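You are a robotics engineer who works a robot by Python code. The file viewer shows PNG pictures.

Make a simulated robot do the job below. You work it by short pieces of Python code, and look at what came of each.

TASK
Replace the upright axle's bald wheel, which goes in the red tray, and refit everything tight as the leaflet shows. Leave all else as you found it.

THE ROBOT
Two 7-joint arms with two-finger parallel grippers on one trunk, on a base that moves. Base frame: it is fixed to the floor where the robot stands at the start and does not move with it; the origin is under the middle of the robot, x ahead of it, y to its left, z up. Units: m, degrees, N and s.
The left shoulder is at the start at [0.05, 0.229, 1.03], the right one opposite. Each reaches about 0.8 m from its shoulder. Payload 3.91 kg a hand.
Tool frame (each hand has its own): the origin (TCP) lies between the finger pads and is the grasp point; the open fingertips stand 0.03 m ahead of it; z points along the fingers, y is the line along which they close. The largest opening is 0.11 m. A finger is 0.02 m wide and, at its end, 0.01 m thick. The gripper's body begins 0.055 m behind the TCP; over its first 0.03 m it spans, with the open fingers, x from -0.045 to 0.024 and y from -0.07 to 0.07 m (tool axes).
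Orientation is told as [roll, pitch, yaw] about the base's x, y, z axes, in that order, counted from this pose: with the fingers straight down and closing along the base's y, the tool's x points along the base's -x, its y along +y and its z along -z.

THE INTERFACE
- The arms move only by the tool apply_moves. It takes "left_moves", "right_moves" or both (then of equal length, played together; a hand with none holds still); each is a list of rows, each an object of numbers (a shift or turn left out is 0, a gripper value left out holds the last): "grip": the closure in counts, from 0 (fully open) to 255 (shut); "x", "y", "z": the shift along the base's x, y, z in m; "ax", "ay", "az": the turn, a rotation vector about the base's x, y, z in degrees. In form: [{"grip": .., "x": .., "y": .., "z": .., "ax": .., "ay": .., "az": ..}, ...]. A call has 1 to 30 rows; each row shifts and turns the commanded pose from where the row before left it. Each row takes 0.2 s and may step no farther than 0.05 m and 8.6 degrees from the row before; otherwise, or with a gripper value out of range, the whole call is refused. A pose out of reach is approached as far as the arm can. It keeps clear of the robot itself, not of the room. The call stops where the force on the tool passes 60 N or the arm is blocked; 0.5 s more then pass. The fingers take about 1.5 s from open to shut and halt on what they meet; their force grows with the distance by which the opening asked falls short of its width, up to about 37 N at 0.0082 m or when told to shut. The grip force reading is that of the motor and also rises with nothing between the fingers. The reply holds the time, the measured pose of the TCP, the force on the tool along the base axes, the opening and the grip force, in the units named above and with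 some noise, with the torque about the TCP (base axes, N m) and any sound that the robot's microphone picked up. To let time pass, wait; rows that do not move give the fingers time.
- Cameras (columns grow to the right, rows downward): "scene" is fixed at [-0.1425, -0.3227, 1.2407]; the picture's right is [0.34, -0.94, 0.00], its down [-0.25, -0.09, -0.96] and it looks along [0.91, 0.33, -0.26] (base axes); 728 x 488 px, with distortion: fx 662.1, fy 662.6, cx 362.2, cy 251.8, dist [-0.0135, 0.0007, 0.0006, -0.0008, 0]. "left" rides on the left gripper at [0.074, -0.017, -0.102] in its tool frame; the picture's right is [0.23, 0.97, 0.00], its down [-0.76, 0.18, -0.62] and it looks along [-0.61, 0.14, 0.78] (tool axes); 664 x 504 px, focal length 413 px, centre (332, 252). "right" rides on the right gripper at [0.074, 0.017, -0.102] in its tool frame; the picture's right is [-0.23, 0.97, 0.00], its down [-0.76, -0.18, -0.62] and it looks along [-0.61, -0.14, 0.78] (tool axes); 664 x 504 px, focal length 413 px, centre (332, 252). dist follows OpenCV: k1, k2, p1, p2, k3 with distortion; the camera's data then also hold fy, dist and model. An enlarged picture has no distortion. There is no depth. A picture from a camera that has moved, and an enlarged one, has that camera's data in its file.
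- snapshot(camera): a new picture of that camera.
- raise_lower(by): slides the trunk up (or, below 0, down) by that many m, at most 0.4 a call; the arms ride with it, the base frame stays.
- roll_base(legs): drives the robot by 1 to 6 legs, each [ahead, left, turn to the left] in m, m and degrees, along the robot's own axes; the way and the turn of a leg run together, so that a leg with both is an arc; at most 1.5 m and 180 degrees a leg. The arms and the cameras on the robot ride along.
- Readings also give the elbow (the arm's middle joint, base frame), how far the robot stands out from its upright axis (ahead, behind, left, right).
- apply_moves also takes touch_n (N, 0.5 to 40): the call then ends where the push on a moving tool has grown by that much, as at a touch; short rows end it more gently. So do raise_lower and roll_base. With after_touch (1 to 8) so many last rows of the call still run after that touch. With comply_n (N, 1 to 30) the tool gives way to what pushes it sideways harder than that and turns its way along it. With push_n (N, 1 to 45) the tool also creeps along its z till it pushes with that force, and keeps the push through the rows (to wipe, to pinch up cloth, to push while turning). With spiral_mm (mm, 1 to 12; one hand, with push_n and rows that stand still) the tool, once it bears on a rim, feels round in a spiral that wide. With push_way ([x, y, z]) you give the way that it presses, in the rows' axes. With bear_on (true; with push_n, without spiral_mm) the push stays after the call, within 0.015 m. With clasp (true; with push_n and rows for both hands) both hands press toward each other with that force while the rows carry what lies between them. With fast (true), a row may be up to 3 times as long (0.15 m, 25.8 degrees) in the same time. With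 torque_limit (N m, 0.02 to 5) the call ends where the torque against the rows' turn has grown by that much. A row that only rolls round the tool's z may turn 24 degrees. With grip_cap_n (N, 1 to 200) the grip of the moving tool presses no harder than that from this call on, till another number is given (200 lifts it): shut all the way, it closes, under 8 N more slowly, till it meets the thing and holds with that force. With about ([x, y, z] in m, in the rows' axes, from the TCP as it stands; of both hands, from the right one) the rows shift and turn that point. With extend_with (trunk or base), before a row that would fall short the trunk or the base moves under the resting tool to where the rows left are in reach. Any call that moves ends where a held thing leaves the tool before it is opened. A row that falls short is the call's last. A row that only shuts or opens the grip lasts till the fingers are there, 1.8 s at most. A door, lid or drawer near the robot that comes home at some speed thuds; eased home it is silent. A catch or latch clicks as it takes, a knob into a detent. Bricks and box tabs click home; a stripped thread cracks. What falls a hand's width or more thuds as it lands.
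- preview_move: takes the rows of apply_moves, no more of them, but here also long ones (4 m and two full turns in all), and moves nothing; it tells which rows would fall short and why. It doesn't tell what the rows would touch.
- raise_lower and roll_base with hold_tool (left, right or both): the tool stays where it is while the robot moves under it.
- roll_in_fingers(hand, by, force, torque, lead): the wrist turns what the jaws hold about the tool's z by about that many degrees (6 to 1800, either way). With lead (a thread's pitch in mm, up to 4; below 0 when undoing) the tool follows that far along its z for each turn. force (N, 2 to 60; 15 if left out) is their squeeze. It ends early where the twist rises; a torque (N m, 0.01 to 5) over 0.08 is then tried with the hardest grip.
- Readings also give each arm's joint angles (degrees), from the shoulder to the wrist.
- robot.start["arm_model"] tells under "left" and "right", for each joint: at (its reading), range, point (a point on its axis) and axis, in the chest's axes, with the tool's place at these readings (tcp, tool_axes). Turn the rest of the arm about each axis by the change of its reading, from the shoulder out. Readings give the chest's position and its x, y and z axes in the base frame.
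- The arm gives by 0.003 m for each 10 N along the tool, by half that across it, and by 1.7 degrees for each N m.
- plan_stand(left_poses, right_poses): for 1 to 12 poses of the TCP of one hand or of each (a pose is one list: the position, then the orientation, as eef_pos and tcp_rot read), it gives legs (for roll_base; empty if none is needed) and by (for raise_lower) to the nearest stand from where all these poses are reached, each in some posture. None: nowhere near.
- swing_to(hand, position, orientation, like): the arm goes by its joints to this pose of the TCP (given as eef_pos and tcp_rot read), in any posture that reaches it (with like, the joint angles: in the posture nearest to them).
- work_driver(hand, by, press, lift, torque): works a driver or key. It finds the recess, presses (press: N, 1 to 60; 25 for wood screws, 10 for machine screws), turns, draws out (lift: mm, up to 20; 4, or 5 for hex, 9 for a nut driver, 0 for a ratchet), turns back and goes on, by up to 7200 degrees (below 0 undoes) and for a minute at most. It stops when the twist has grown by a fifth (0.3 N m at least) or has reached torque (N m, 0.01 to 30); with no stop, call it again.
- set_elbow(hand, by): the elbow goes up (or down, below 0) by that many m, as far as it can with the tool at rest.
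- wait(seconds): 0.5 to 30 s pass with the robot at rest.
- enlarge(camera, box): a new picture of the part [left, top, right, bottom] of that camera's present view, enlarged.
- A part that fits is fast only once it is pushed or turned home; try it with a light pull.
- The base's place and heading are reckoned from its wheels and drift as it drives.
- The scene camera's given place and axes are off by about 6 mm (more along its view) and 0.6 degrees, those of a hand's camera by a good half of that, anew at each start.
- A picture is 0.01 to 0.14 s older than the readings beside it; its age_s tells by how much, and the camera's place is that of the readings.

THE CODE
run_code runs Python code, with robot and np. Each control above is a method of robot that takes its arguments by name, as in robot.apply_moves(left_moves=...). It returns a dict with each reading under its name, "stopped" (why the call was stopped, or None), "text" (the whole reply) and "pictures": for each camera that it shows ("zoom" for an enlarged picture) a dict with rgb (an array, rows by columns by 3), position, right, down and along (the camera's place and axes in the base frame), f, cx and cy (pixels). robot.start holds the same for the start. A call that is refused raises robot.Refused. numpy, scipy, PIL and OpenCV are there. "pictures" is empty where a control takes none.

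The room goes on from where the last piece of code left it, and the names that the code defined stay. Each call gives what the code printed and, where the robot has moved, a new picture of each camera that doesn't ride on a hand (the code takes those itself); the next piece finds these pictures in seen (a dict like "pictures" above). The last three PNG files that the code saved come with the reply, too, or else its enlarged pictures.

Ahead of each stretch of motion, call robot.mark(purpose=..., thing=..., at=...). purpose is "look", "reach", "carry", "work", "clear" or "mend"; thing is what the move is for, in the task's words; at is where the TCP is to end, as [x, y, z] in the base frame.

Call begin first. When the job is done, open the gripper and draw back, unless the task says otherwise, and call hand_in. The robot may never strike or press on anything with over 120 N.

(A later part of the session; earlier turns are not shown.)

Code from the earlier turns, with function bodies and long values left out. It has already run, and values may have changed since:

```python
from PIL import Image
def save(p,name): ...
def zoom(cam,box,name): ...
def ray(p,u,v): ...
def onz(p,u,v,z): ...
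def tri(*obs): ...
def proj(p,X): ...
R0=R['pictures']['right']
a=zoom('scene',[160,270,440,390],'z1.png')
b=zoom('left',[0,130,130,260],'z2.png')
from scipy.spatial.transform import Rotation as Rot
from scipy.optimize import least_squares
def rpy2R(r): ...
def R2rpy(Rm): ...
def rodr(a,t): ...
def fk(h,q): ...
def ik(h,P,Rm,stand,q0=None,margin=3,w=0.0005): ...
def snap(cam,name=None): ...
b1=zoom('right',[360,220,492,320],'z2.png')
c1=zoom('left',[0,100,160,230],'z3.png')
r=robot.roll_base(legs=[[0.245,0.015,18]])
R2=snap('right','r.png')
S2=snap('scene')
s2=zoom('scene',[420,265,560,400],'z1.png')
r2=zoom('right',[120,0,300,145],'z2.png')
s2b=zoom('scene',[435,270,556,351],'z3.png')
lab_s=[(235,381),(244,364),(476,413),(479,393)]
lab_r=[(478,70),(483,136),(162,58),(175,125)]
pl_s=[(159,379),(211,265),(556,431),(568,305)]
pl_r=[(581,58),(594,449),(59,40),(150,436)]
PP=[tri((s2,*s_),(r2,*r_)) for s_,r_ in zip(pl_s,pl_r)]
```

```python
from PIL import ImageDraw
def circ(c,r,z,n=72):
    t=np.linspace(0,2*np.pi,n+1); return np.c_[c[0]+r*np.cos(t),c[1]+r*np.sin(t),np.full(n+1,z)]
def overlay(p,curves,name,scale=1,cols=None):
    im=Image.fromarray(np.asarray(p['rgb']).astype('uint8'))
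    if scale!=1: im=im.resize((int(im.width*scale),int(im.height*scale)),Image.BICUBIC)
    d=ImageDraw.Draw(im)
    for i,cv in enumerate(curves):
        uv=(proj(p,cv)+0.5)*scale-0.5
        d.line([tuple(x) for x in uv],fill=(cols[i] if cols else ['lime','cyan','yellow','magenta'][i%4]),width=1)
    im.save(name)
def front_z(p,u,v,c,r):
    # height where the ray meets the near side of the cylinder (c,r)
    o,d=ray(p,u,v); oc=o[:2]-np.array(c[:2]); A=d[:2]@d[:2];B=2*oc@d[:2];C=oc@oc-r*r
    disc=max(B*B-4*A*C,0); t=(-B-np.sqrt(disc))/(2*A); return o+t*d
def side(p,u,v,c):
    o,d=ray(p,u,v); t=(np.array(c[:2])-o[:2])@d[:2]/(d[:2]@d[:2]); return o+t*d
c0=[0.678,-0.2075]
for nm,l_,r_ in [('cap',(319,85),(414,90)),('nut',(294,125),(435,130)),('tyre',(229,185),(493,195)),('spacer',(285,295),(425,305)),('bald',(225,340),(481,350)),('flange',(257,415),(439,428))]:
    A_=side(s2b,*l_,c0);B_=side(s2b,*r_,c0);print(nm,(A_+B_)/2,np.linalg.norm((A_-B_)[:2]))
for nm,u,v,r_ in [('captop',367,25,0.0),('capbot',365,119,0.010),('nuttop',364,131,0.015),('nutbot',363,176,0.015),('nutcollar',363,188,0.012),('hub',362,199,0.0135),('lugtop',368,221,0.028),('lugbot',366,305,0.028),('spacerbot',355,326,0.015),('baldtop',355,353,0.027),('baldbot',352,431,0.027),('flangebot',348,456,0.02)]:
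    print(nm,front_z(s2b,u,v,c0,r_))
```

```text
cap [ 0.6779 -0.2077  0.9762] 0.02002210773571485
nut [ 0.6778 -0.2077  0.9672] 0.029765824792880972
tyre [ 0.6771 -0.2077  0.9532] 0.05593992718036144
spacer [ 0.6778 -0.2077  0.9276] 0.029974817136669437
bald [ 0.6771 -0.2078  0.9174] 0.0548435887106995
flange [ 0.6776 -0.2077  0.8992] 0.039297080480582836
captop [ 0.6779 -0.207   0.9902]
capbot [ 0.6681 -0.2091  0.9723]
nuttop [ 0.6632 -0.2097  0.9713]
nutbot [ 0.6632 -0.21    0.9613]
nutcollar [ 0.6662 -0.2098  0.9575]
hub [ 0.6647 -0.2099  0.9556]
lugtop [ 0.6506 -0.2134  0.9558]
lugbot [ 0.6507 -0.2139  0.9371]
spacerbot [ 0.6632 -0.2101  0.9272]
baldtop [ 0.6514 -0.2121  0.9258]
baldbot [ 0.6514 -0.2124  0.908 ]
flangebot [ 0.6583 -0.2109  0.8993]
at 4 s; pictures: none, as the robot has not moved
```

```python
def g_of(w): return float(np.clip(255*(1-w/0.11),0,255))
def plan(P0,R0_,wps,R1_=None,grip=None,vmax=0.04,wmax=8.0,blend=0.03,rot_span=(0,1),grip_at=0.0,nmin=2):
    """rows along a rounded polyline with eased ends"""
    pts=[np.array(P0,float)]+[np.array(w,float) for w in wps]
    path=[pts[0]]
    for i in range(1,len(pts)-1):
        a_,b_,c_=pts[i-1],pts[i],pts[i+1]
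        la,lc=np.linalg.norm(a_-b_),np.linalg.norm(c_-b_)
        bl=blend[i-1] if isinstance(blend,(list,tuple)) else blend
        p=b_+(a_-b_)/la*min(bl,la*(0.5 if i>1 else 1));q=b_+(c_-b_)/lc*min(bl,lc*(0.5 if i<len(pts)-2 else 1))
        for t in np.linspace(0,1,15): path.append((1-t)**2*p+2*t*(1-t)*b_+t*t*q)
    path.append(pts[-1]);path=np.array(path)
    s=np.r_[0,np.cumsum(np.linalg.norm(np.diff(path,axis=0),axis=1))];Ltot=s[-1]
    rv=np.zeros(3) if R1_ is None else np.degrees(Rot.from_matrix(R1_@R0_.T).as_rotvec())
    n=nmin
    while True:
        k=np.arange(n)+0.5; v=np.minimum(1,np.minimum(k+0.25,n-k+0.1)/2.0); u=np.r_[0,np.cumsum(v)]/v.sum()
        P=np.c_[[np.interp(u*Ltot,s,path[:,j]) for j in range(3)]].T if Ltot>1e-9 else np.repeat(path[:1],n+1,0)
        ur=np.clip((u-rot_span[0])/(rot_span[1]-rot_span[0]),0,1)
        dP=np.diff(P,axis=0);dR=np.diff(ur)[:,None]*rv
        if np.linalg.norm(dP,axis=1).max()<=vmax and np.linalg.norm(dR,axis=1).max()<=wmax: break
        n+=1
    rows=[dict(x=float(p[0]),y=float(p[1]),z=float(p[2]),ax=float(w[0]),ay=float(w[1]),az=float(w[2])) for p,w in zip(dP,dR)]
    if grip is not None: rows[min(int(grip_at*n),n-1)]['grip']=grip
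    return rows
def brief(r,h='right'):
    print('t',r['time'],'pos',r[h+'_eef_pos'],'rot',r[h+'_tcp_rot'],'F',r[h+'_force'],'T',r[h+'_wrist_torque'],'w',r[h+'_grip_width'],'gf',r[h+'_gripper_force'],'q',r[h+'_joint angles'],'stopped',r['stopped'])
    known=('time','left_','right_','trunk travel','robot x','stands out','chest')
    for l in r['text'].split('\n'):
        if not l.startswith(known): print('   >',l)
ps=[snap('right') for i in range(6)]
for p in ps: print(p['position'],p['along'],p['right'])
P=np.array(r['right_eef_pos']);Rm=rpy2R(r['right_tcp_rot'])
rows=plan(P,Rm,[[0.678,-0.2065,1.10],[0.678,-0.2065,1.04]],rpy2R([0,0,-82]),grip=g_of(0.042),blend=0.05)
print(len(rows));print(robot.preview_move(right_moves=rows)['text'])
STAND=(0.2406,0.0566,17.8,1.13)
for yaw in (8,-40,-82):
    print(yaw,ik('right',[0.678,-0.2065,1.0],rpy2R([0,0,yaw]),STAND,r['right_joint angles'])[:3])
```

```text
[ 0.5531 -0.1016  1.2927] [ 0.6215  0.0515 -0.7817] [-0.0807  0.9967  0.0015]
[ 0.5531 -0.1016  1.2927] [ 0.6215  0.0515 -0.7817] [-0.0807  0.9967  0.0015]
[ 0.5531 -0.1016  1.2927] [ 0.6215  0.0515 -0.7817] [-0.0807  0.9967  0.0015]
[ 0.5531 -0.1016  1.2927] [ 0.6215  0.0515 -0.7817] [-0.0807  0.9967  0.0015]
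[ 0.5531 -0.1016  1.2927] [ 0.6215  0.0515 -0.7817] [-0.0807  0.9967  0.0015]
[ 0.5531 -0.1016  1.2927] [ 0.6215  0.0515 -0.7817] [-0.0807  0.9967  0.0015]
15
every row is in reach
8 (array([  -3.5743,  102.1047,    8.7718,  121.9828,  -77.0638,   87.8897,
       -137.152 ]), np.float64(1.8998503821279797e-06), np.float64(0.0005767657348449745))
-40 (array([ -0.8973, 112.8926,  -0.1886, 121.9893, -70.8408,  77.1826,
       -92.244 ]), np.float64(1.0861521815013757e-06), np.float64(0.000187018208957321))
-82 (array([ -2.1751, 124.3601,  -5.8537, 121.9881, -63.1307,  66.291 ,
       -55.0976]), np.float64(5.544391084087277e-06), np.float64(0.0014391996551520565))
at 4 s; pictures: scene
```

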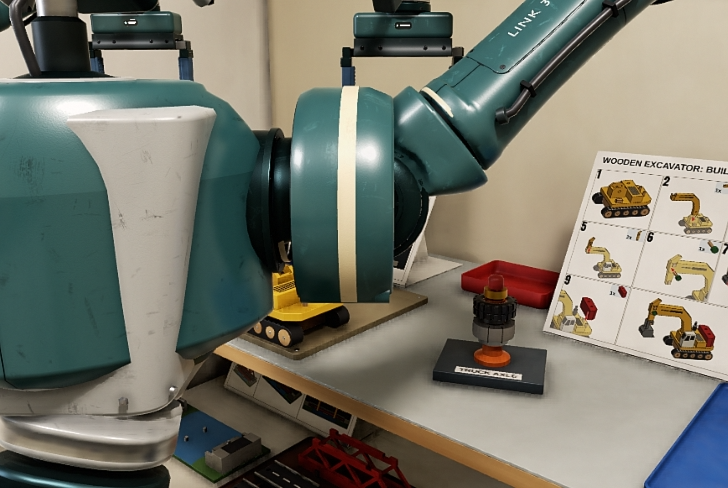

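```python
tr2=zoom('right',[160,180,360,350],'tray_r.png'); ts2=zoom('scene',[445,245,585,340],'tray_s.png')
LOG=[]
def mv(rows,**kw):
    global r
    r=robot.apply_moves(right_moves=rows,**kw); brief(r); LOG.append(r); return r
def cur(): return np.array(r['right_eef_pos'],float),rpy2R(r['right_tcp_rot'])
r_at2=r
robot.mark(purpose='reach',thing="cap",at=[0.678,-0.2065,1.04])
mv(rows)
r_at3=r
R3=snap('right','r.png')
s3=zoom('scene',[420,215,580,350],'z1.png')
uv=proj(R3,[0.678,-0.2065,0.95]);print(uv)
r3=zoom('right',[int(uv[0]-150),0,int(uv[0]+150),228],'z2.png')
```

```text
t 7.2 pos [0.6769, -0.2064, 1.041] rot [-0.4, 0.1, -81.9] F [-0.4, -0.1, -0.6] T [-0.02, 0.03, 0.0] w 0.0416 gf 0.1 q [2.5, 119.6, 0.0, 119.8, -62.4, 78.2, -54.0] stopped None
   > right joints allow a turn about the tool's z of: [240.0, -120.0]
[333.1531 126.3261]
at 7 s; pictures: scene, r.png, z1.png, z2.png
```

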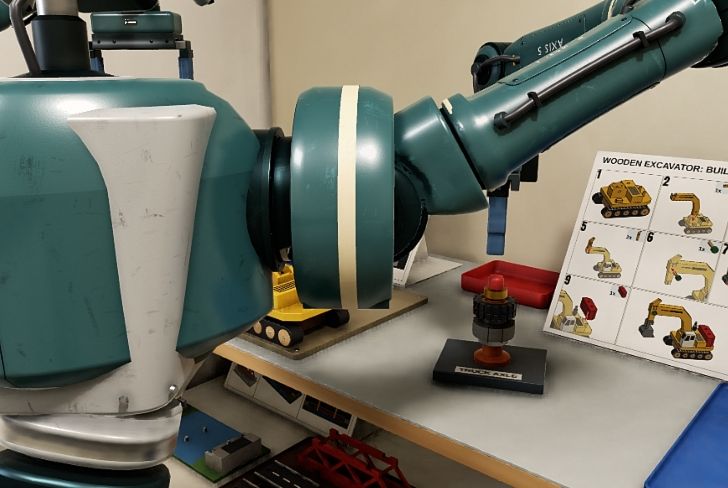

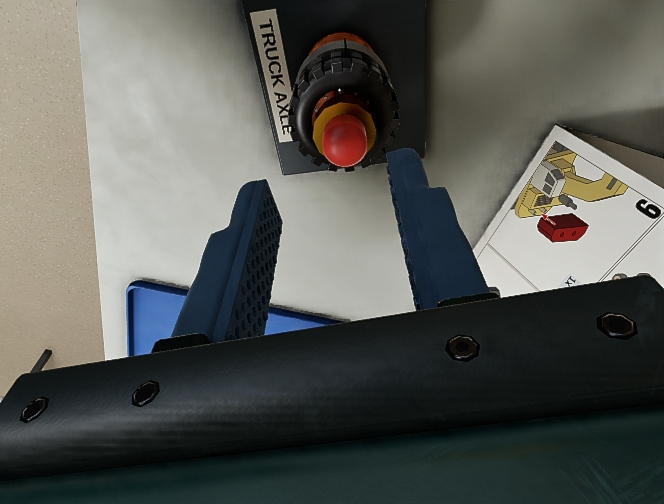

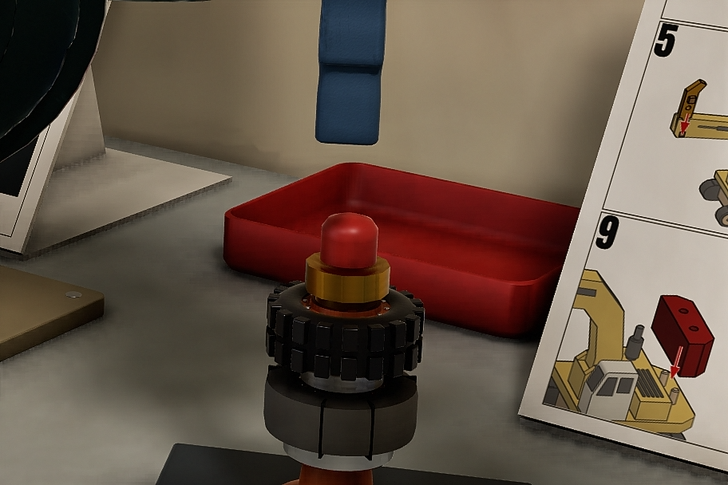

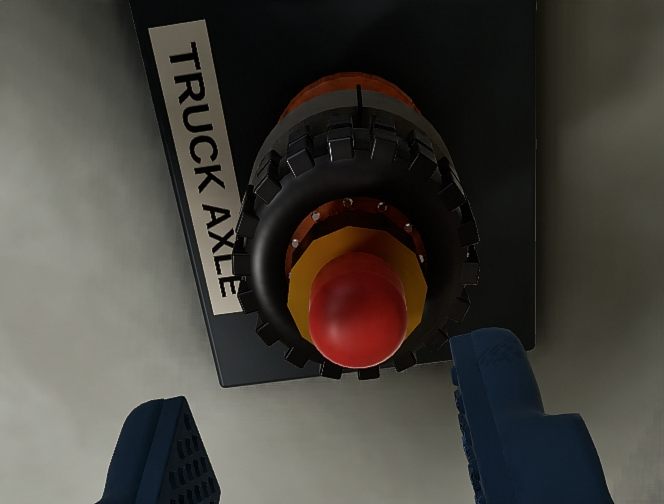

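```python
def toolpts(rr,pts,h='right'):
    return np.array(rr[h+'_eef_pos'])+np.array(pts)@rpy2R(rr[h+'_tcp_rot']).T
w=r['right_grip_width']
cv=[]
for sg in (1,-1):
    cv.append(toolpts(r,[[0.01,sg*w/2,-0.01],[0.01,sg*w/2,0.03],[-0.01,sg*w/2,0.03],[-0.01,sg*w/2,-0.01]]))
    cv.append(toolpts(r,[[0.01,sg*w/2,0.03],[0.01,sg*(w/2+0.01),0.03],[-0.01,sg*(w/2+0.01),0.03],[-0.01,sg*w/2,0.03]]))
c0=[0.678,-0.2077]
cv+= [circ(c0,0.015,0.9713),circ(c0,0.010,0.9723)]
r3b=zoom('right',[210,70,470,268],'z2.png')
overlay(r3b,cv,'o1.png',scale=2)
s3b=zoom('scene',[436,228,557,309],'z1.png')
overlay(s3b,cv,'o2.png',scale=2)
print(rpy2R(r['right_tcp_rot']).T@(R3['position']-np.array(r['right_eef_pos'])), rpy2R(r_at2['right_tcp_rot']).T@(R2['position']-np.array(r_at2['right_eef_pos'])))
print(rpy2R(r['right_tcp_rot']).T@np.c_[R3['right'],R3['down'],R3['along']])
print(rpy2R(r_at2['right_tcp_rot']).T@np.c_[R2['right'],R2['down'],R2['along']])
import os; os.remove('z1.png'); os.remove('z2.png')
```

```text
[ 0.0741  0.0181 -0.1013] [ 0.0738  0.0167 -0.1022]
[[-0.2283 -0.7611 -0.6072]
 [ 0.9737 -0.1801 -0.1403]
 [-0.0026 -0.6231  0.7821]]
[[-0.2279 -0.762  -0.6061]
 [ 0.9737 -0.1768 -0.1437]
 [ 0.0023 -0.6229  0.7823]]
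at 7 s; pictures: o1.png, o2.png
```

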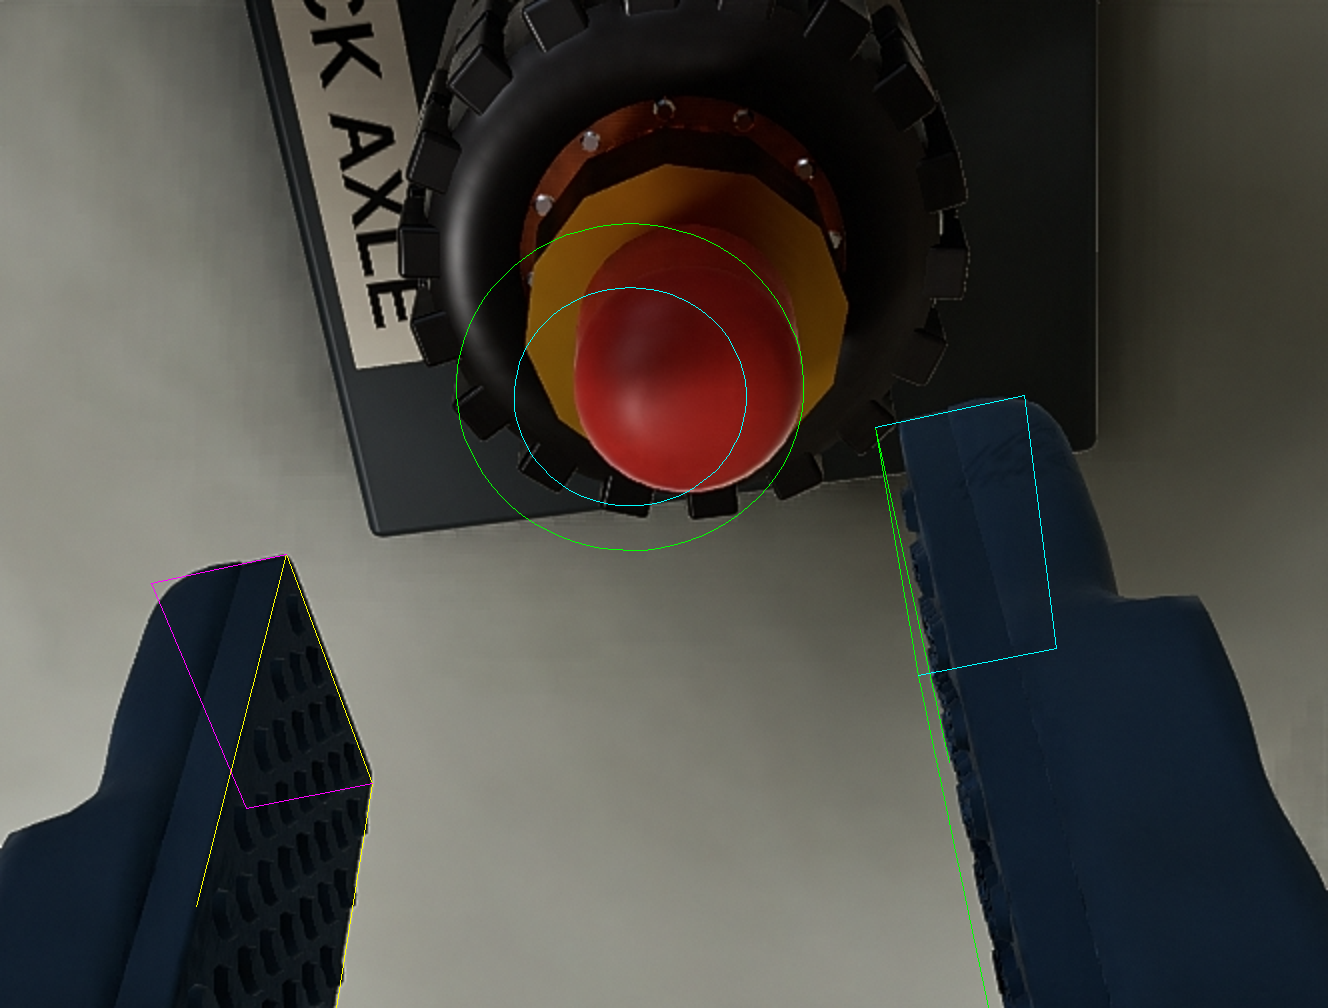

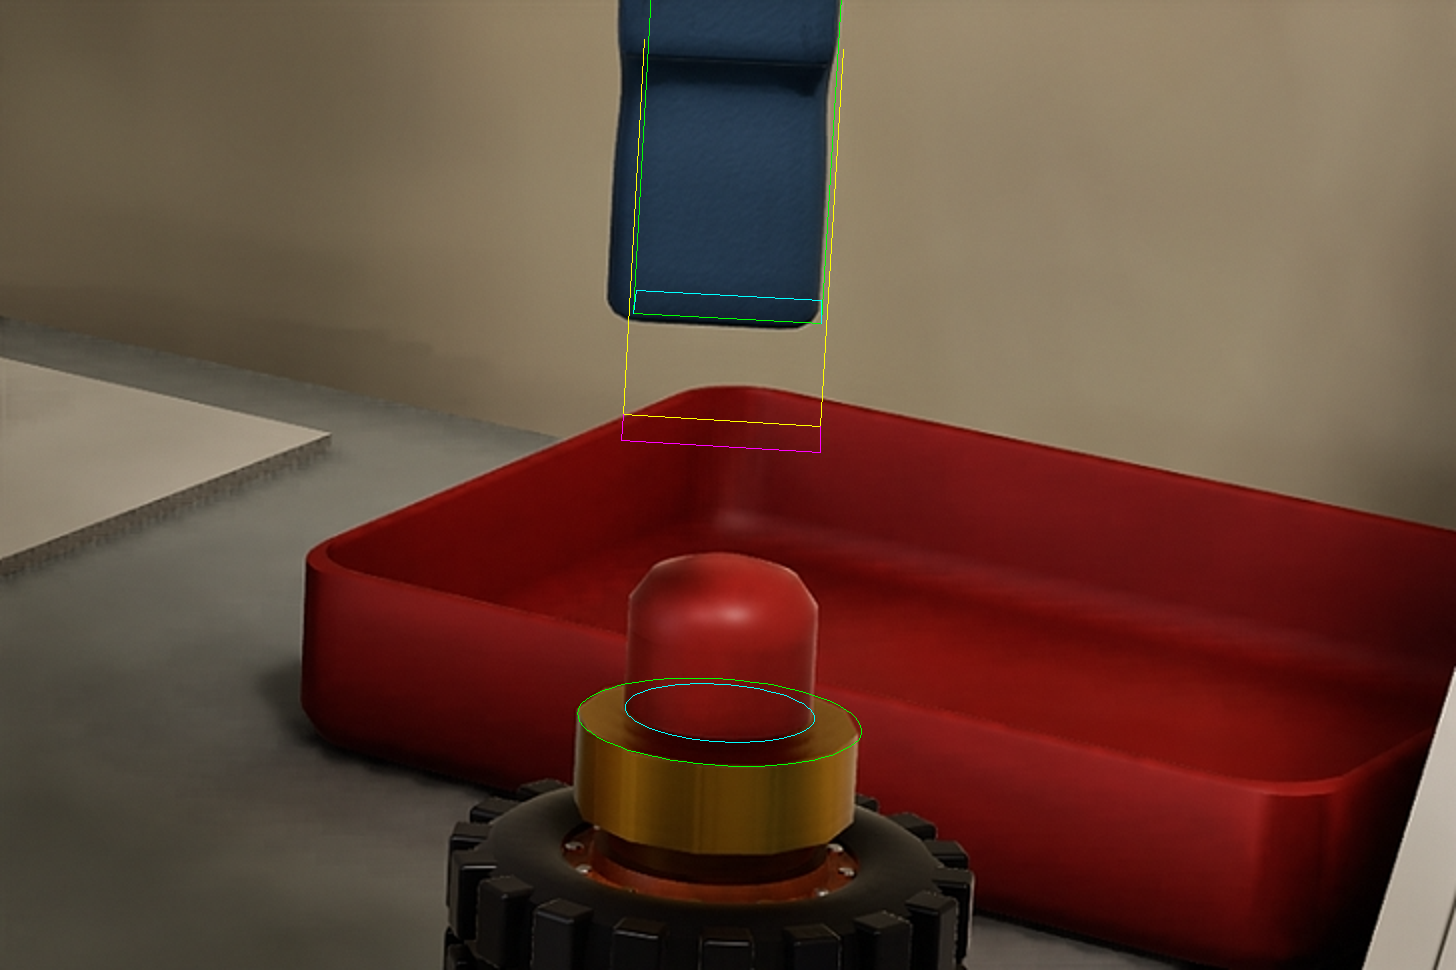

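```python
az_=np.radians(13.17);el_=np.arcsin(0.6232)
CT_R=np.c_[[-np.sin(az_),np.cos(az_),0],[-np.cos(el_)*np.cos(az_),-np.cos(el_)*np.sin(az_),-np.sin(el_)],[-np.sin(el_)*np.cos(az_),-np.sin(el_)*np.sin(az_),np.cos(el_)]]
CT_p=np.array([0.0742,0.0174,-0.1018])
def camR(p):
    U,_,Vt=np.linalg.svd(np.c_[p['right'],p['down'],p['along']]);return U@Vt
def tool_of(p):
    Rt=camR(p)@CT_R.T; return np.array(p['position'])-Rt@CT_p,Rt
for p,rr in [(R0,robot.start),(R2,r_at2),(R3,r_at3)]:
    t,Rt=tool_of(p);print(t,R2rpy(Rt),rr['right_eef_pos'],rr['right_tcp_rot'])
def corr(p,e):
    q=dict(p);Rc=camR(p);Rn=Rc@Rot.from_rotvec(e[3:6]).as_matrix()
    q['position']=np.array(p['position'])+Rc@e[:3];q['right'],q['down'],q['along']=Rn.T
    return q
def isscene(p): return p['position'][0]<0
OBS=[]
for i,(s_,r_) in enumerate(zip(lab_s,lab_r)): OBS+=[('lab%d'%i,s2,s_,1),('lab%d'%i,r2,r_,1)]
OBS+=[('lab0',r3,(149,28),1),('lab1',r3,(206,20),1),('lab2',r3,(213,314),1)]
for i,(s_,r_) in enumerate(zip(pl_s,pl_r)): OBS+=[('pl%d'%i,s2,s_,3),('pl%d'%i,r2,r_,3)]
OBS+=[('pl2',r3,(222,386),3),('pl3',r3,(534,347),3)]
OBS+=[('leaf',s2,(554,235),2),('leaf',R2,(186,196),1),('leaf',R3,(556,124),1)]
OBS+=[('scr1',s2,(109,115),2),('scr1',R2,(348,255),1),('scr0',a,(355,292),2),('scr0',R2,(486,50),1)]
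NUT=[(r3b,[(u/2,v/2) for u,v in [(668,163),(753,175),(820,226),(849,304),(835,384),(583,196),(535,262),(526,344),(559,418)]]),
     (r2,[(188,386),(193,354),(214,331),(244,323),(275,332),(301,356),(316,389),(315,421),(295,443)]),
     (s3b,[(u/2,v/2) for u,v in [(577,710),(860,725),(715,766),(640,757),(800,760)]])]
names=sorted(set(o[0] for o in OBS))
X0=np.array([tri(*[(o[1],*o[2]) for o in OBS if o[0]==n])[0] for n in names])
def unpack(x): return x[:6],x[6:12],x[12:16],x[16:18],x[18:].reshape(-1,3)
def res(x):
    eh,es,nut,fg,X=unpack(x);out=[eh[:3]/0.002,eh[3:]/np.radians(0.25),es[:3]/np.array([.005,.005,.008]),es[3:]/np.radians(0.5),fg/0.0006]
    C=lambda p:corr(p,es if isscene(p) else eh)
    for n,p,uv,sg in OBS: out.append((proj(C(p),X[names.index(n)])-uv)/sg)
    for p,pts in NUT:
        q=C(p)
        for uv in pts: out.append([(np.linalg.norm(onz(q,*uv,nut[2])[:2]-nut[:2])-nut[3])/(0.0006 if isscene(p) else 0.00025)])
    t,Rt=tool_of(R3);hw=0.021+0.0005+fg[0];hx=0.01+fg[1]
    for pt,uv in [([hx,-hw,0.03],(143,277.5)),([-hx,-hw,0.03],(186,390)),([hx,hw,0.03],(450,210.5))]:
        out.append((proj(C(r3b),t+Rt@pt)-uv)/2)
    out.append((proj(C(s3b),t+Rt@[0,-hw-0.007,0.03])-(712/2,326/2))/np.array([1,3]))
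    z=[X[names.index('lab%d'%i)][2] for i in range(4)];out.append((np.array(z)-np.mean(z))/0.0002)
    zp=np.array([X[names.index('pl%d'%i)] for i in range(4)]);out.append((zp[:,2]-np.mean(z)+0.0005)/0.0005)
    return np.concatenate(out)
x0=np.r_[np.zeros(12),0.68,-0.207,0.965,0.015,0,0,X0.ravel()]
sol=least_squares(res,x0,x_scale=0.001,loss='soft_l1');EH,ES,nut,fg,X=unpack(sol.x)
cov=np.linalg.inv(sol.jac.T@sol.jac);sd=np.sqrt(np.diag(cov))
print(sol.cost,len(sol.fun));print(EH[:3],np.degrees(EH[3:]),ES[:3],np.degrees(ES[3:]));print('nut',nut,sd[12:16],fg)
for n,x in zip(names,X): print(n,x)
print(np.round(sol.fun,1))
def C(p): return corr(p,ES if isscene(p) else EH)
```

```text
[ 0.3231 -0.2605  1.0905] [ 0.1064 -0.0961  0.0029] [0.324, -0.2614, 1.091] [0.0, 0.0, 0.1]
[ 0.6291 -0.0953  1.1909] [ 0.0756 -0.0505 17.8001] [0.6285, -0.0946, 1.1906] [0.2, -0.1, 17.8]
[ 0.6778 -0.2064  1.0405] [ -0.2538   0.0706 -81.9244] [0.6769, -0.2064, 1.041] [-0.4, 0.1, -81.9]
13.942342117107696 109
[ 0.0001 -0.0003  0.0002] [-0.0949  0.0623  0.0812] [-0.001   0.0027  0.0012] [-0.5936  0.1534  0.3245]
nut [ 0.6836 -0.2084  0.9564  0.015 ] [0.0002 0.0003 0.0007 0.0001] [ 0.0001 -0.0001]
lab0 [ 0.631  -0.1688  0.8556]
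lab1 [ 0.647  -0.1683  0.8555]
lab2 [ 0.6347 -0.2527  0.8556]
lab3 [ 0.6508 -0.2521  0.8556]
leaf [ 0.839  -0.2619  0.8431]
pl0 [ 0.6259 -0.1414  0.855 ]
pl1 [ 0.734  -0.1367  0.855 ]
pl2 [ 0.6328 -0.2797  0.8549]
pl3 [ 0.741  -0.2749  0.855 ]
scr0 [0.6397 0.0596 0.8496]
scr1 [ 0.9102 -0.0477  0.8485]
[ 0.1 -0.1  0.1 -0.4  0.2  0.3 -0.2  0.5  0.1 -1.2  0.3  0.6  0.2 -0.2
  0.9  1.3 -0.2  0.8 -0.1 -0.1 -1.   0.3 -0.5  0.3  0.2  0.   0.   0.2
  0.1  0.1 -0.8 -0.6 -0.4 -0.6  0.2  0.8 -0.3 -0.1 -0.2  0.   0.1 -0.3
  0.  -0.1 -0.5 -0.6 -0.2  0.1 -0.3 -0.3  0.2  0.1 -0.3  0.4 -0.2  0.8
 -0.4  0.3 -0.4  2.1 -0.3  0.1  0.6 -0.1  1.  -0.2  0.1  0.   0.1 -0.
  0.3 -0.2 -0.1 -0.4  0.1  1.2  0.5 -0.   0.   1.8 -0.9 -1.3  0.2  0.3
 -1.6 -1.9  0.3  0.2  0.   0.5  0.3  1.4 -0.8 -0.2 -0.4 -0.4 -0.  -0.5
  0.2 -0.1 -0.   0.2 -0.2 -0.   0.  -0.1 -0.1 -0.4 -0.2]
at 7 s; pictures: none, as the robot has not moved
```

```python
AXL=np.array([0.6835,-0.2083])
for nm,u,v,r_ in [('captop',367,25,0.0),('capbot',365,119,0.010),('nuttop',364,131,0.015),('nutbot',363,176,0.015),('nutcollar',363,188,0.012),('hub',362,199,0.0135),('lugtop',368,221,0.028),('lugbot',366,305,0.028),('spacerbot',355,326,0.015),('baldtop',355,353,0.027),('baldbot',352,431,0.027),('flangebot',348,456,0.02)]:
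    print(nm,front_z(C(s2b),u,v,AXL,r_))
def tool():
    return tool_of(snap('right'))
RD=rpy2R([0,0,-82])
P,Rm=tool()
robot.mark(purpose='reach',thing="cap",at=[*AXL,0.989])
rows=plan(P,Rm,[[*AXL,1.018],[*AXL,0.989]],RD,vmax=0.018,blend=0.01)
mv(rows)
print(tool()[0],R2rpy(tool()[1]))
r4=zoom('right',[210,70,470,268],'z2.png')
s4=zoom('scene',[436,250,557,331],'z1.png')
```

```text
captop [ 0.6835 -0.208   0.9755]
capbot [ 0.6736 -0.21    0.9575]
nuttop [ 0.6687 -0.2106  0.9565]
nutbot [ 0.6687 -0.2109  0.9463]
nutcollar [ 0.6717 -0.2106  0.9425]
hub [ 0.6702 -0.2107  0.9405]
lugtop [ 0.6561 -0.2142  0.9409]
lugbot [ 0.6562 -0.2147  0.9219]
spacerbot [ 0.6687 -0.2109  0.9118]
baldtop [ 0.6569 -0.2128  0.9104]
baldbot [ 0.6569 -0.2131  0.8924]
flangebot [ 0.6638 -0.2116  0.8834]
t 8.5 pos [0.6845, -0.209, 0.9913] rot [0.2, 0.2, -82.3] F [0.4, 0.2, -0.6] T [0.01, 0.02, -0.03] w 0.0416 gf 0.0 q [-3.4, 116.7, -2.3, 121.2, -69.3, 71.4, -51.7] stopped None
   > right joints allow a turn about the tool's z of: [240.0, -120.0]
[ 0.6839 -0.2087  0.9911] [  0.1403   0.2499 -82.2927]
at 8 s; pictures: scene, z2.png, z1.png
```

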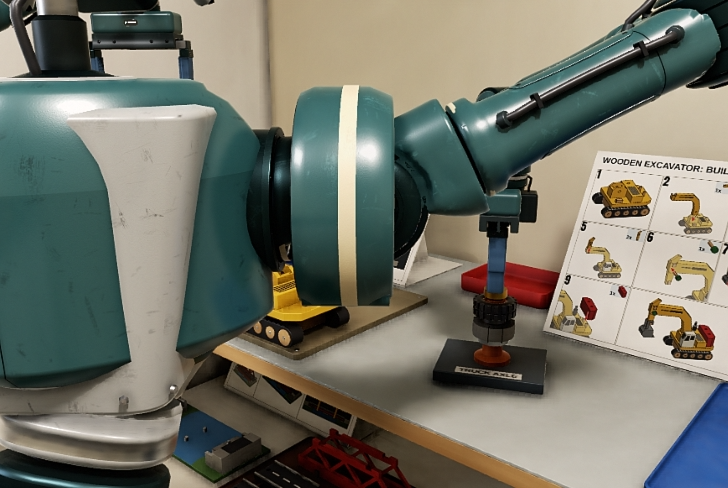

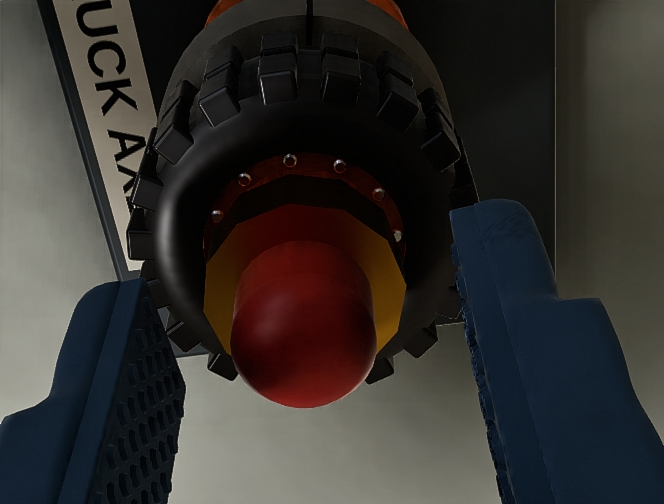

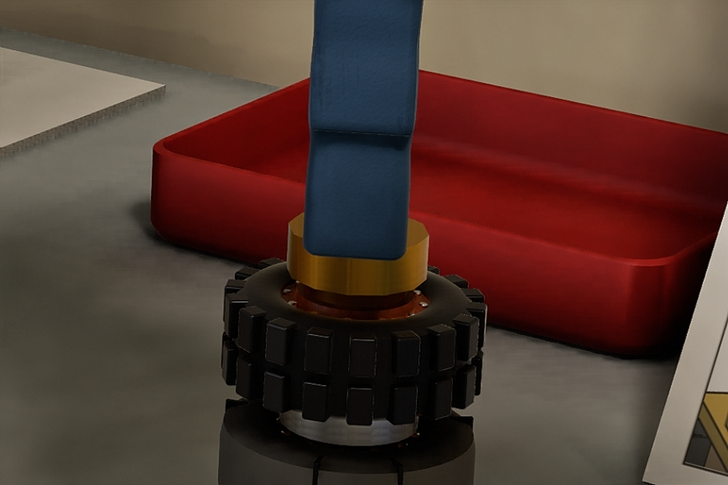

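```python
print(r['chest position'])
robot.mark(purpose='reach',thing="cap",at=[*AXL,0.989])
mv([dict(z=-0.002,x=-0.0003,y=0.0003,grip=255),dict(grip=255)])
capgrip=tool();print(capgrip[0],R2rpy(capgrip[1]))
r5=zoom('right',[210,70,470,268],'z0.png')
robot.mark(purpose='work',thing="cap",at=[*AXL,0.997])
mv([dict(z=0.002)]*4)
print(tool()[0],R2rpy(tool()[1]))
r6=zoom('right',[210,70,470,268],'z2.png')
s6=zoom('scene',[420,255,570,400],'z1.png')
```

```text
[0.2403, 0.0553, 1.1306]
t 9.0 pos [0.6817, -0.2088, 0.9865] rot [0.1, 0.2, -82.3] F [-0.6, -1.3, 0.2] T [0.01, -0.01, -0.01] w 0.0195 gf 20.7 q [-3.5, 116.5, -2.6, 121.5, -69.7, 71.2, -51.5] stopped None
   > right joints allow a turn about the tool's z of: [240.0, -120.0]
[ 0.6826 -0.2077  0.9888] [  0.0404   0.2107 -82.302 ]
t 10.0 pos [0.6836, -0.2095, 0.9968] rot [0.2, 0.2, -82.3] F [-0.2, -1.0, -0.5] T [0.02, 0.0, -0.01] w 0.0189 gf 37.1 q [-2.4, 116.9, -2.3, 121.2, -68.6, 72.3, -51.9] stopped None
   > right joints allow a turn about the tool's z of: [240.0, -120.0]
   > heard: pop
[ 0.6829 -0.2075  0.9953] [  0.1627   0.2161 -82.1962]
at 10 s; pictures: scene, z0.png, z2.png, z1.png
```

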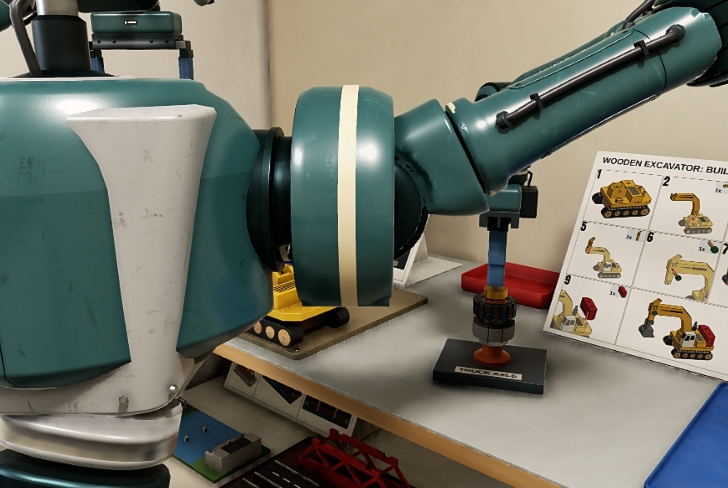

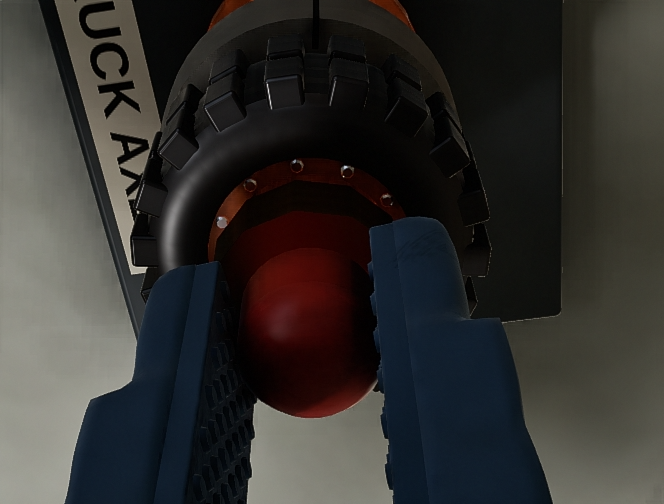

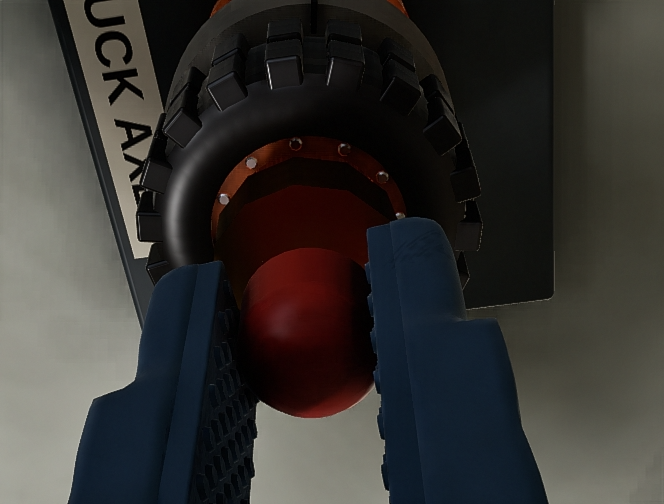

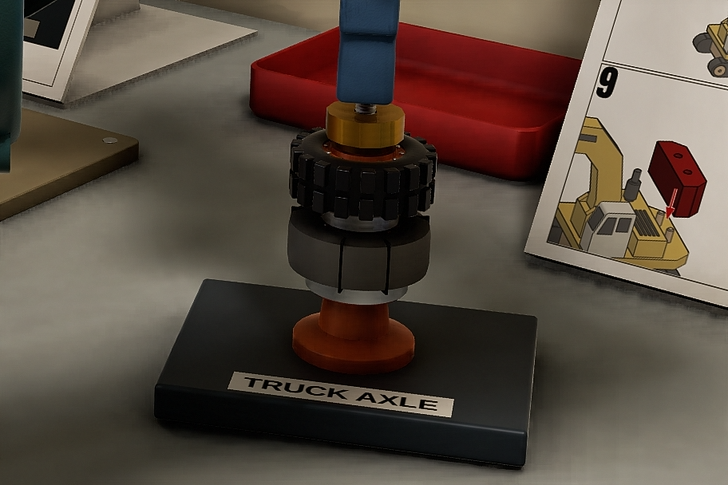

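```python
def pose():
    t,Rt=tool();P,Rm=cur()
    return (t+P)/2,Rot.from_matrix([Rt,Rm]).mean().as_matrix()
CMD=np.array([0.6832,-0.2083,0.9963])
def go(wps,R1_=None,R0_=None,extra=[],call={},**kw):
    global CMD
    rows=plan(CMD,R0_ if R0_ is not None else RD,wps,R1_,**kw)+extra
    pv=robot.preview_move(right_moves=rows)['text']
    if 'every row is in reach' not in pv: print(pv); raise Exception('reach')
    mv(rows,**call); CMD=CMD+np.array([[q.get(k,0) for k in 'xyz'] for q in rows]).sum(0)
    P,Rm=pose(); print('   cmd',CMD,'meas',P,R2rpy(Rm))
    if r['stopped']: CMD=P
def rel(rows,**call):
    global CMD
    mv(rows,**call); CMD=CMD+np.array([[q.get(k,0) for k in 'xyz'] for q in rows]).sum(0)
    P,Rm=pose(); print('   cmd',CMD,'meas',P,R2rpy(Rm))
    if r['stopped'] or 'push_n' in call: CMD=P
CAPP=np.array([0.755,-0.095])
robot.mark(purpose='carry',thing="cap",at=[*CAPP,0.872])
go([[*CMD[:2],1.035],[*CAPP,1.02],[*CAPP,0.880]],blend=[0.022,0.06])
s7=zoom('scene',[436,260,557,341],'z1.png')
s7b=zoom('scene',[360,290,481,371],'z2.png')
R7=snap('right','r.png')
```

```text
t 12.3 pos [0.7531, -0.0953, 0.8789] rot [0.2, 0.0, -82.2] F [-1.0, 0.1, -0.3] T [0.0, 0.02, -0.04] w 0.0189 gf 37.3 q [-53.6, 136.3, 26.5, 105.1, -69.5, 50.7, -40.5] stopped None
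   > right joints allow a turn about the tool's z of: [220.0, -130.0]
   cmd [ 0.755 -0.095  0.88 ] meas [ 0.7535 -0.095   0.8795] [  0.1641   0.0134 -82.1548]
at 12 s; pictures: scene, z1.png, z2.png, r.png
```

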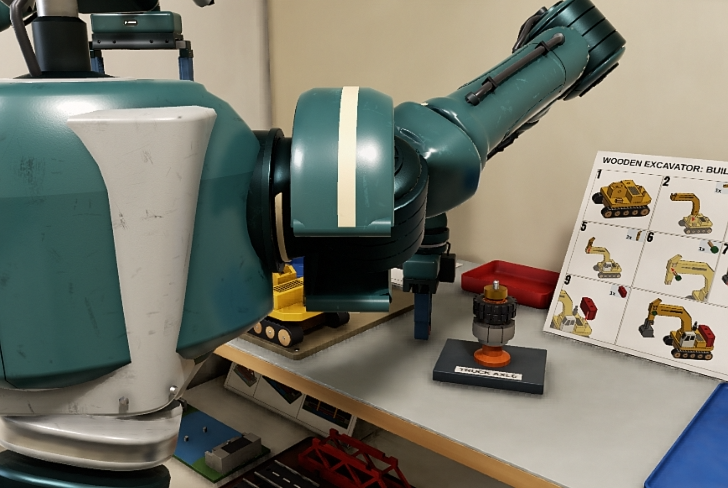

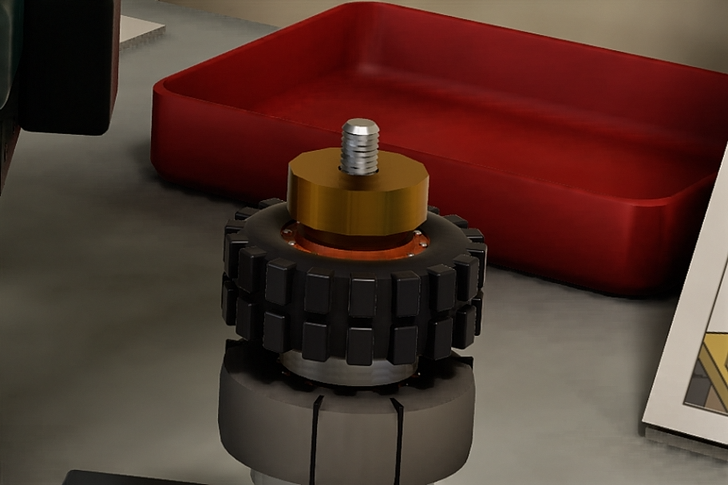

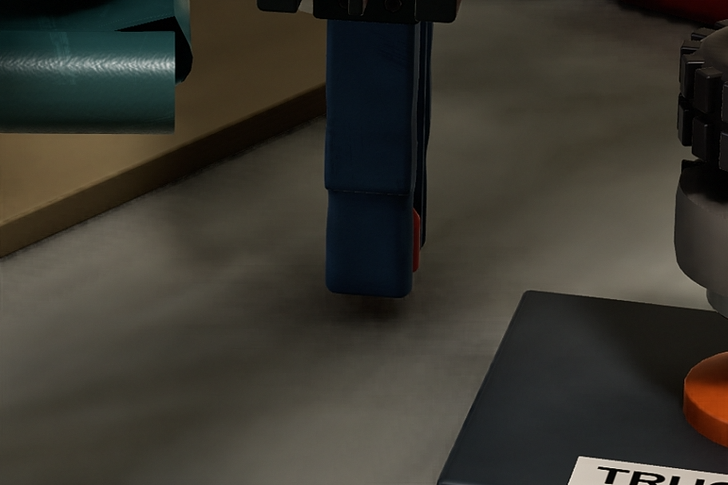

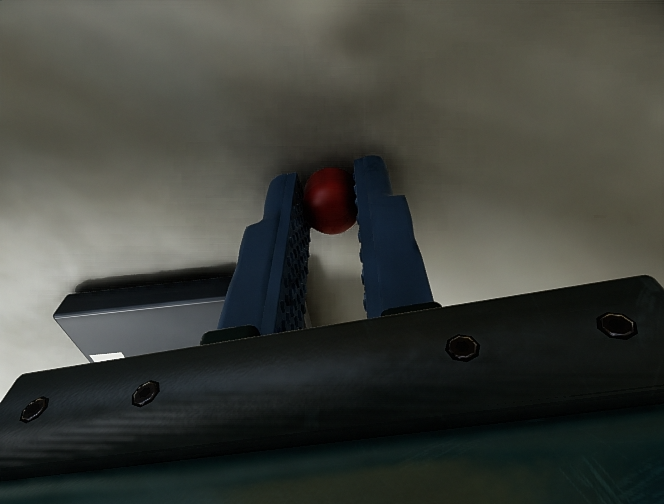

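```python
rel([dict(z=-0.002)]*2+[dict(z=-0.0012)]*10,touch_n=2.5)
im=Image.fromarray(s7['rgb'].astype('uint8')).crop((320,100,400,190)).resize((800,900),Image.BICUBIC);im.save('z1.png')
r8=zoom('right',[210,70,470,268],'z2.png')
print(side(C(s7),360,123,AXL))
```

```text
t 14.5 pos [0.7554, -0.096, 0.8697] rot [0.2, 0.0, -82.2] F [-0.8, -0.4, 1.4] T [-0.02, -0.03, 0.0] w 0.0189 gf 36.6 q [-54.9, 136.7, 26.3, 104.5, -69.9, 49.7, -40.4] stopped stopped in row 8 (right hand): the force on the tool changed by as much as was asked; the commanded pose now lies on the row's line, as far along as the tool got
   > right joints allow a turn about the tool's z of: [220.0, -130.0]
   > stopped in row 8 (right hand): the force on the tool changed by as much as was asked; the commanded pose now lies on the row's line, as far along as the tool got
   cmd [ 0.755 -0.095  0.864] meas [ 0.7552 -0.0955  0.8701] [  0.1867  -0.0259 -82.157 ]
[ 0.6835 -0.2082  0.9669]
at 14 s; pictures: scene, z1.png, z2.png
```

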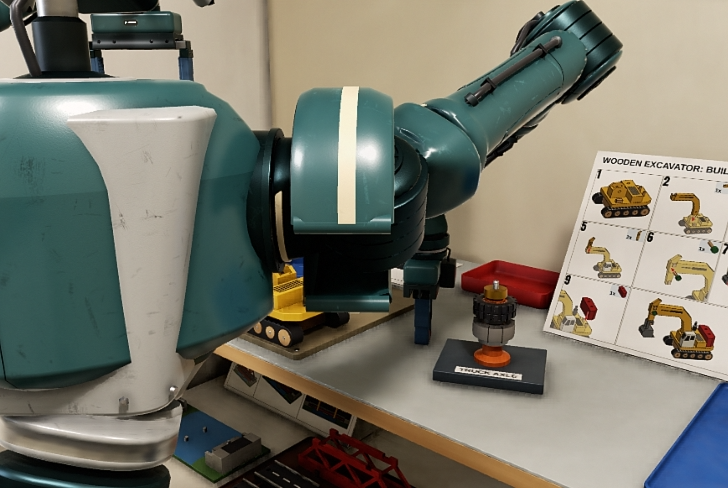

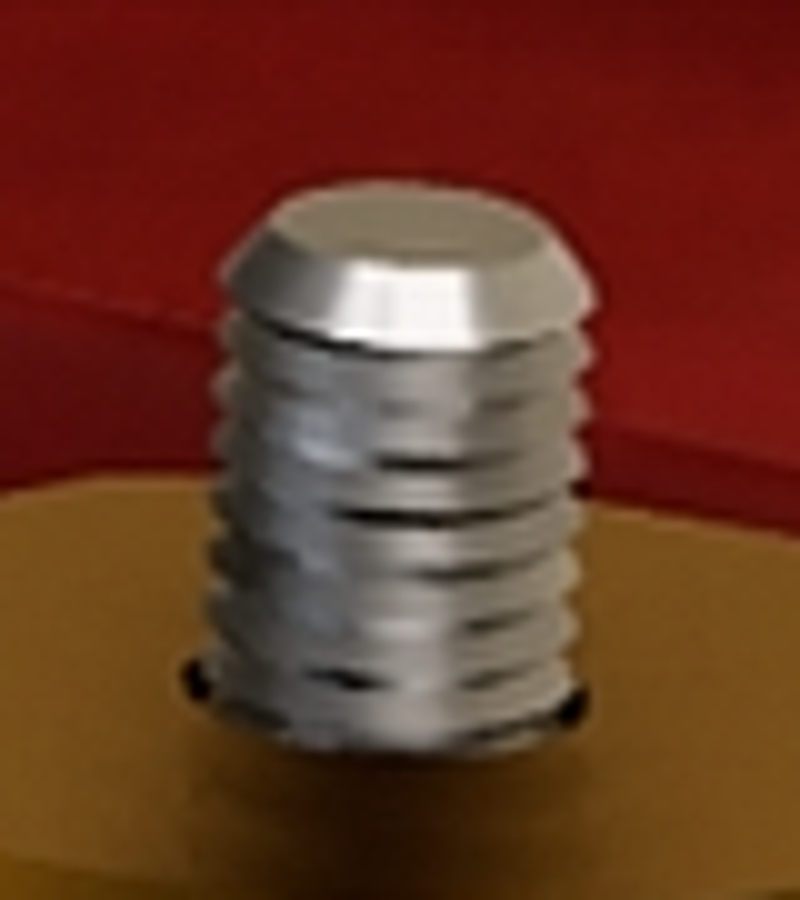

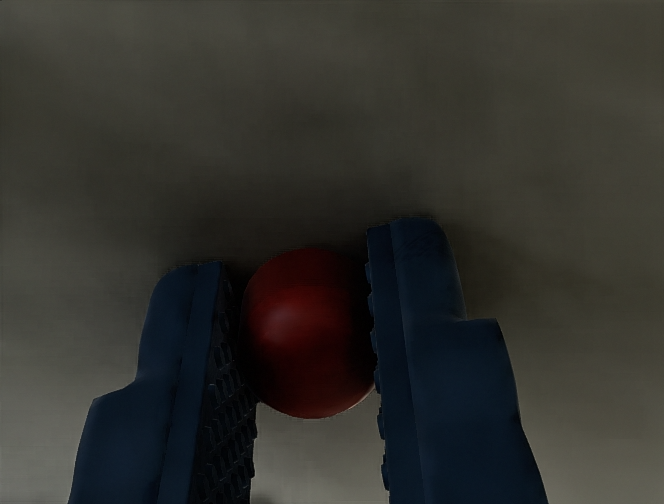

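```python
angs=[]
for p,pts in NUT[:2]:
    for uv in pts:
        d=onz(C(p),*uv,nut[2])[:2]-nut[:2];angs.append(np.degrees(np.arctan2(d[1],d[0])))
print(np.round(np.mod(angs,30),1))
va=np.degrees(np.angle(np.mean(np.exp(1j*np.radians(angs)*12))))/12
flat=va+15  # normal of a flat
yawn=min([flat-90+30*k for k in range(-6,7)],key=lambda y:abs(y+86));print(va,yawn)
CAP_AT=CMD.copy()
robot.mark(purpose='clear',thing="cap",at=[*CAPP,0.871])
rel([dict(grip=g_of(0.044))])
r9=zoom('right',[210,70,470,268],'z0.png')
robot.mark(purpose='reach',thing="nut",at=[*AXL,0.9755])
RN=rpy2R([0,0,yawn])
go([[*CMD[:2],1.01],[*AXL,1.03],[*AXL,0.9755]],RN,R0_=rpy2R([0.15,0.1,-82.2]),blend=[0.06,0.03],rot_span=(0.15,0.85))
RD=RN
r10=zoom('right',[210,70,470,268],'z2.png')
s10=zoom('scene',[436,260,557,341],'z1.png')
```

```text
[2.4 3.2 3.7 3.3 3.1 3.  1.2 1.4 1.9 2.7 1.9 0.2 0.9 4.2 5.5 3.7 2.9 2.1]
2.617302681564875 -72.38269731843512
t 15.2 pos [0.7554, -0.096, 0.8697] rot [0.2, 0.0, -82.2] F [-0.3, -0.6, -0.3] T [0.02, 0.0, 0.0] w 0.0441 gf 0.0 q [-54.9, 136.7, 26.3, 104.5, -69.9, 49.7, -40.4] stopped None
   > right joints allow a turn about the tool's z of: [220.0, -130.0]
   cmd [ 0.7552 -0.0955  0.8701] meas [ 0.7552 -0.0955  0.8701] [  0.1808  -0.024  -82.1625]
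t 17.8 pos [0.6822, -0.2105, 0.9779] rot [-0.2, -0.1, -72.3] F [-0.7, -0.7, -0.3] T [0.01, -0.04, 0.01] w 0.0441 gf 0.0 q [-6.3, 101.3, 7.4, 121.7, -79.9, 85.0, -57.2] stopped None
   > right joints allow a turn about the tool's z of: [250.0, -110.0]
   cmd [ 0.6835 -0.2083  0.9755] meas [ 0.6823 -0.2101  0.9778] [ -0.1596  -0.0134 -72.2474]
at 18 s; pictures: scene, z0.png, z2.png, z1.png
```

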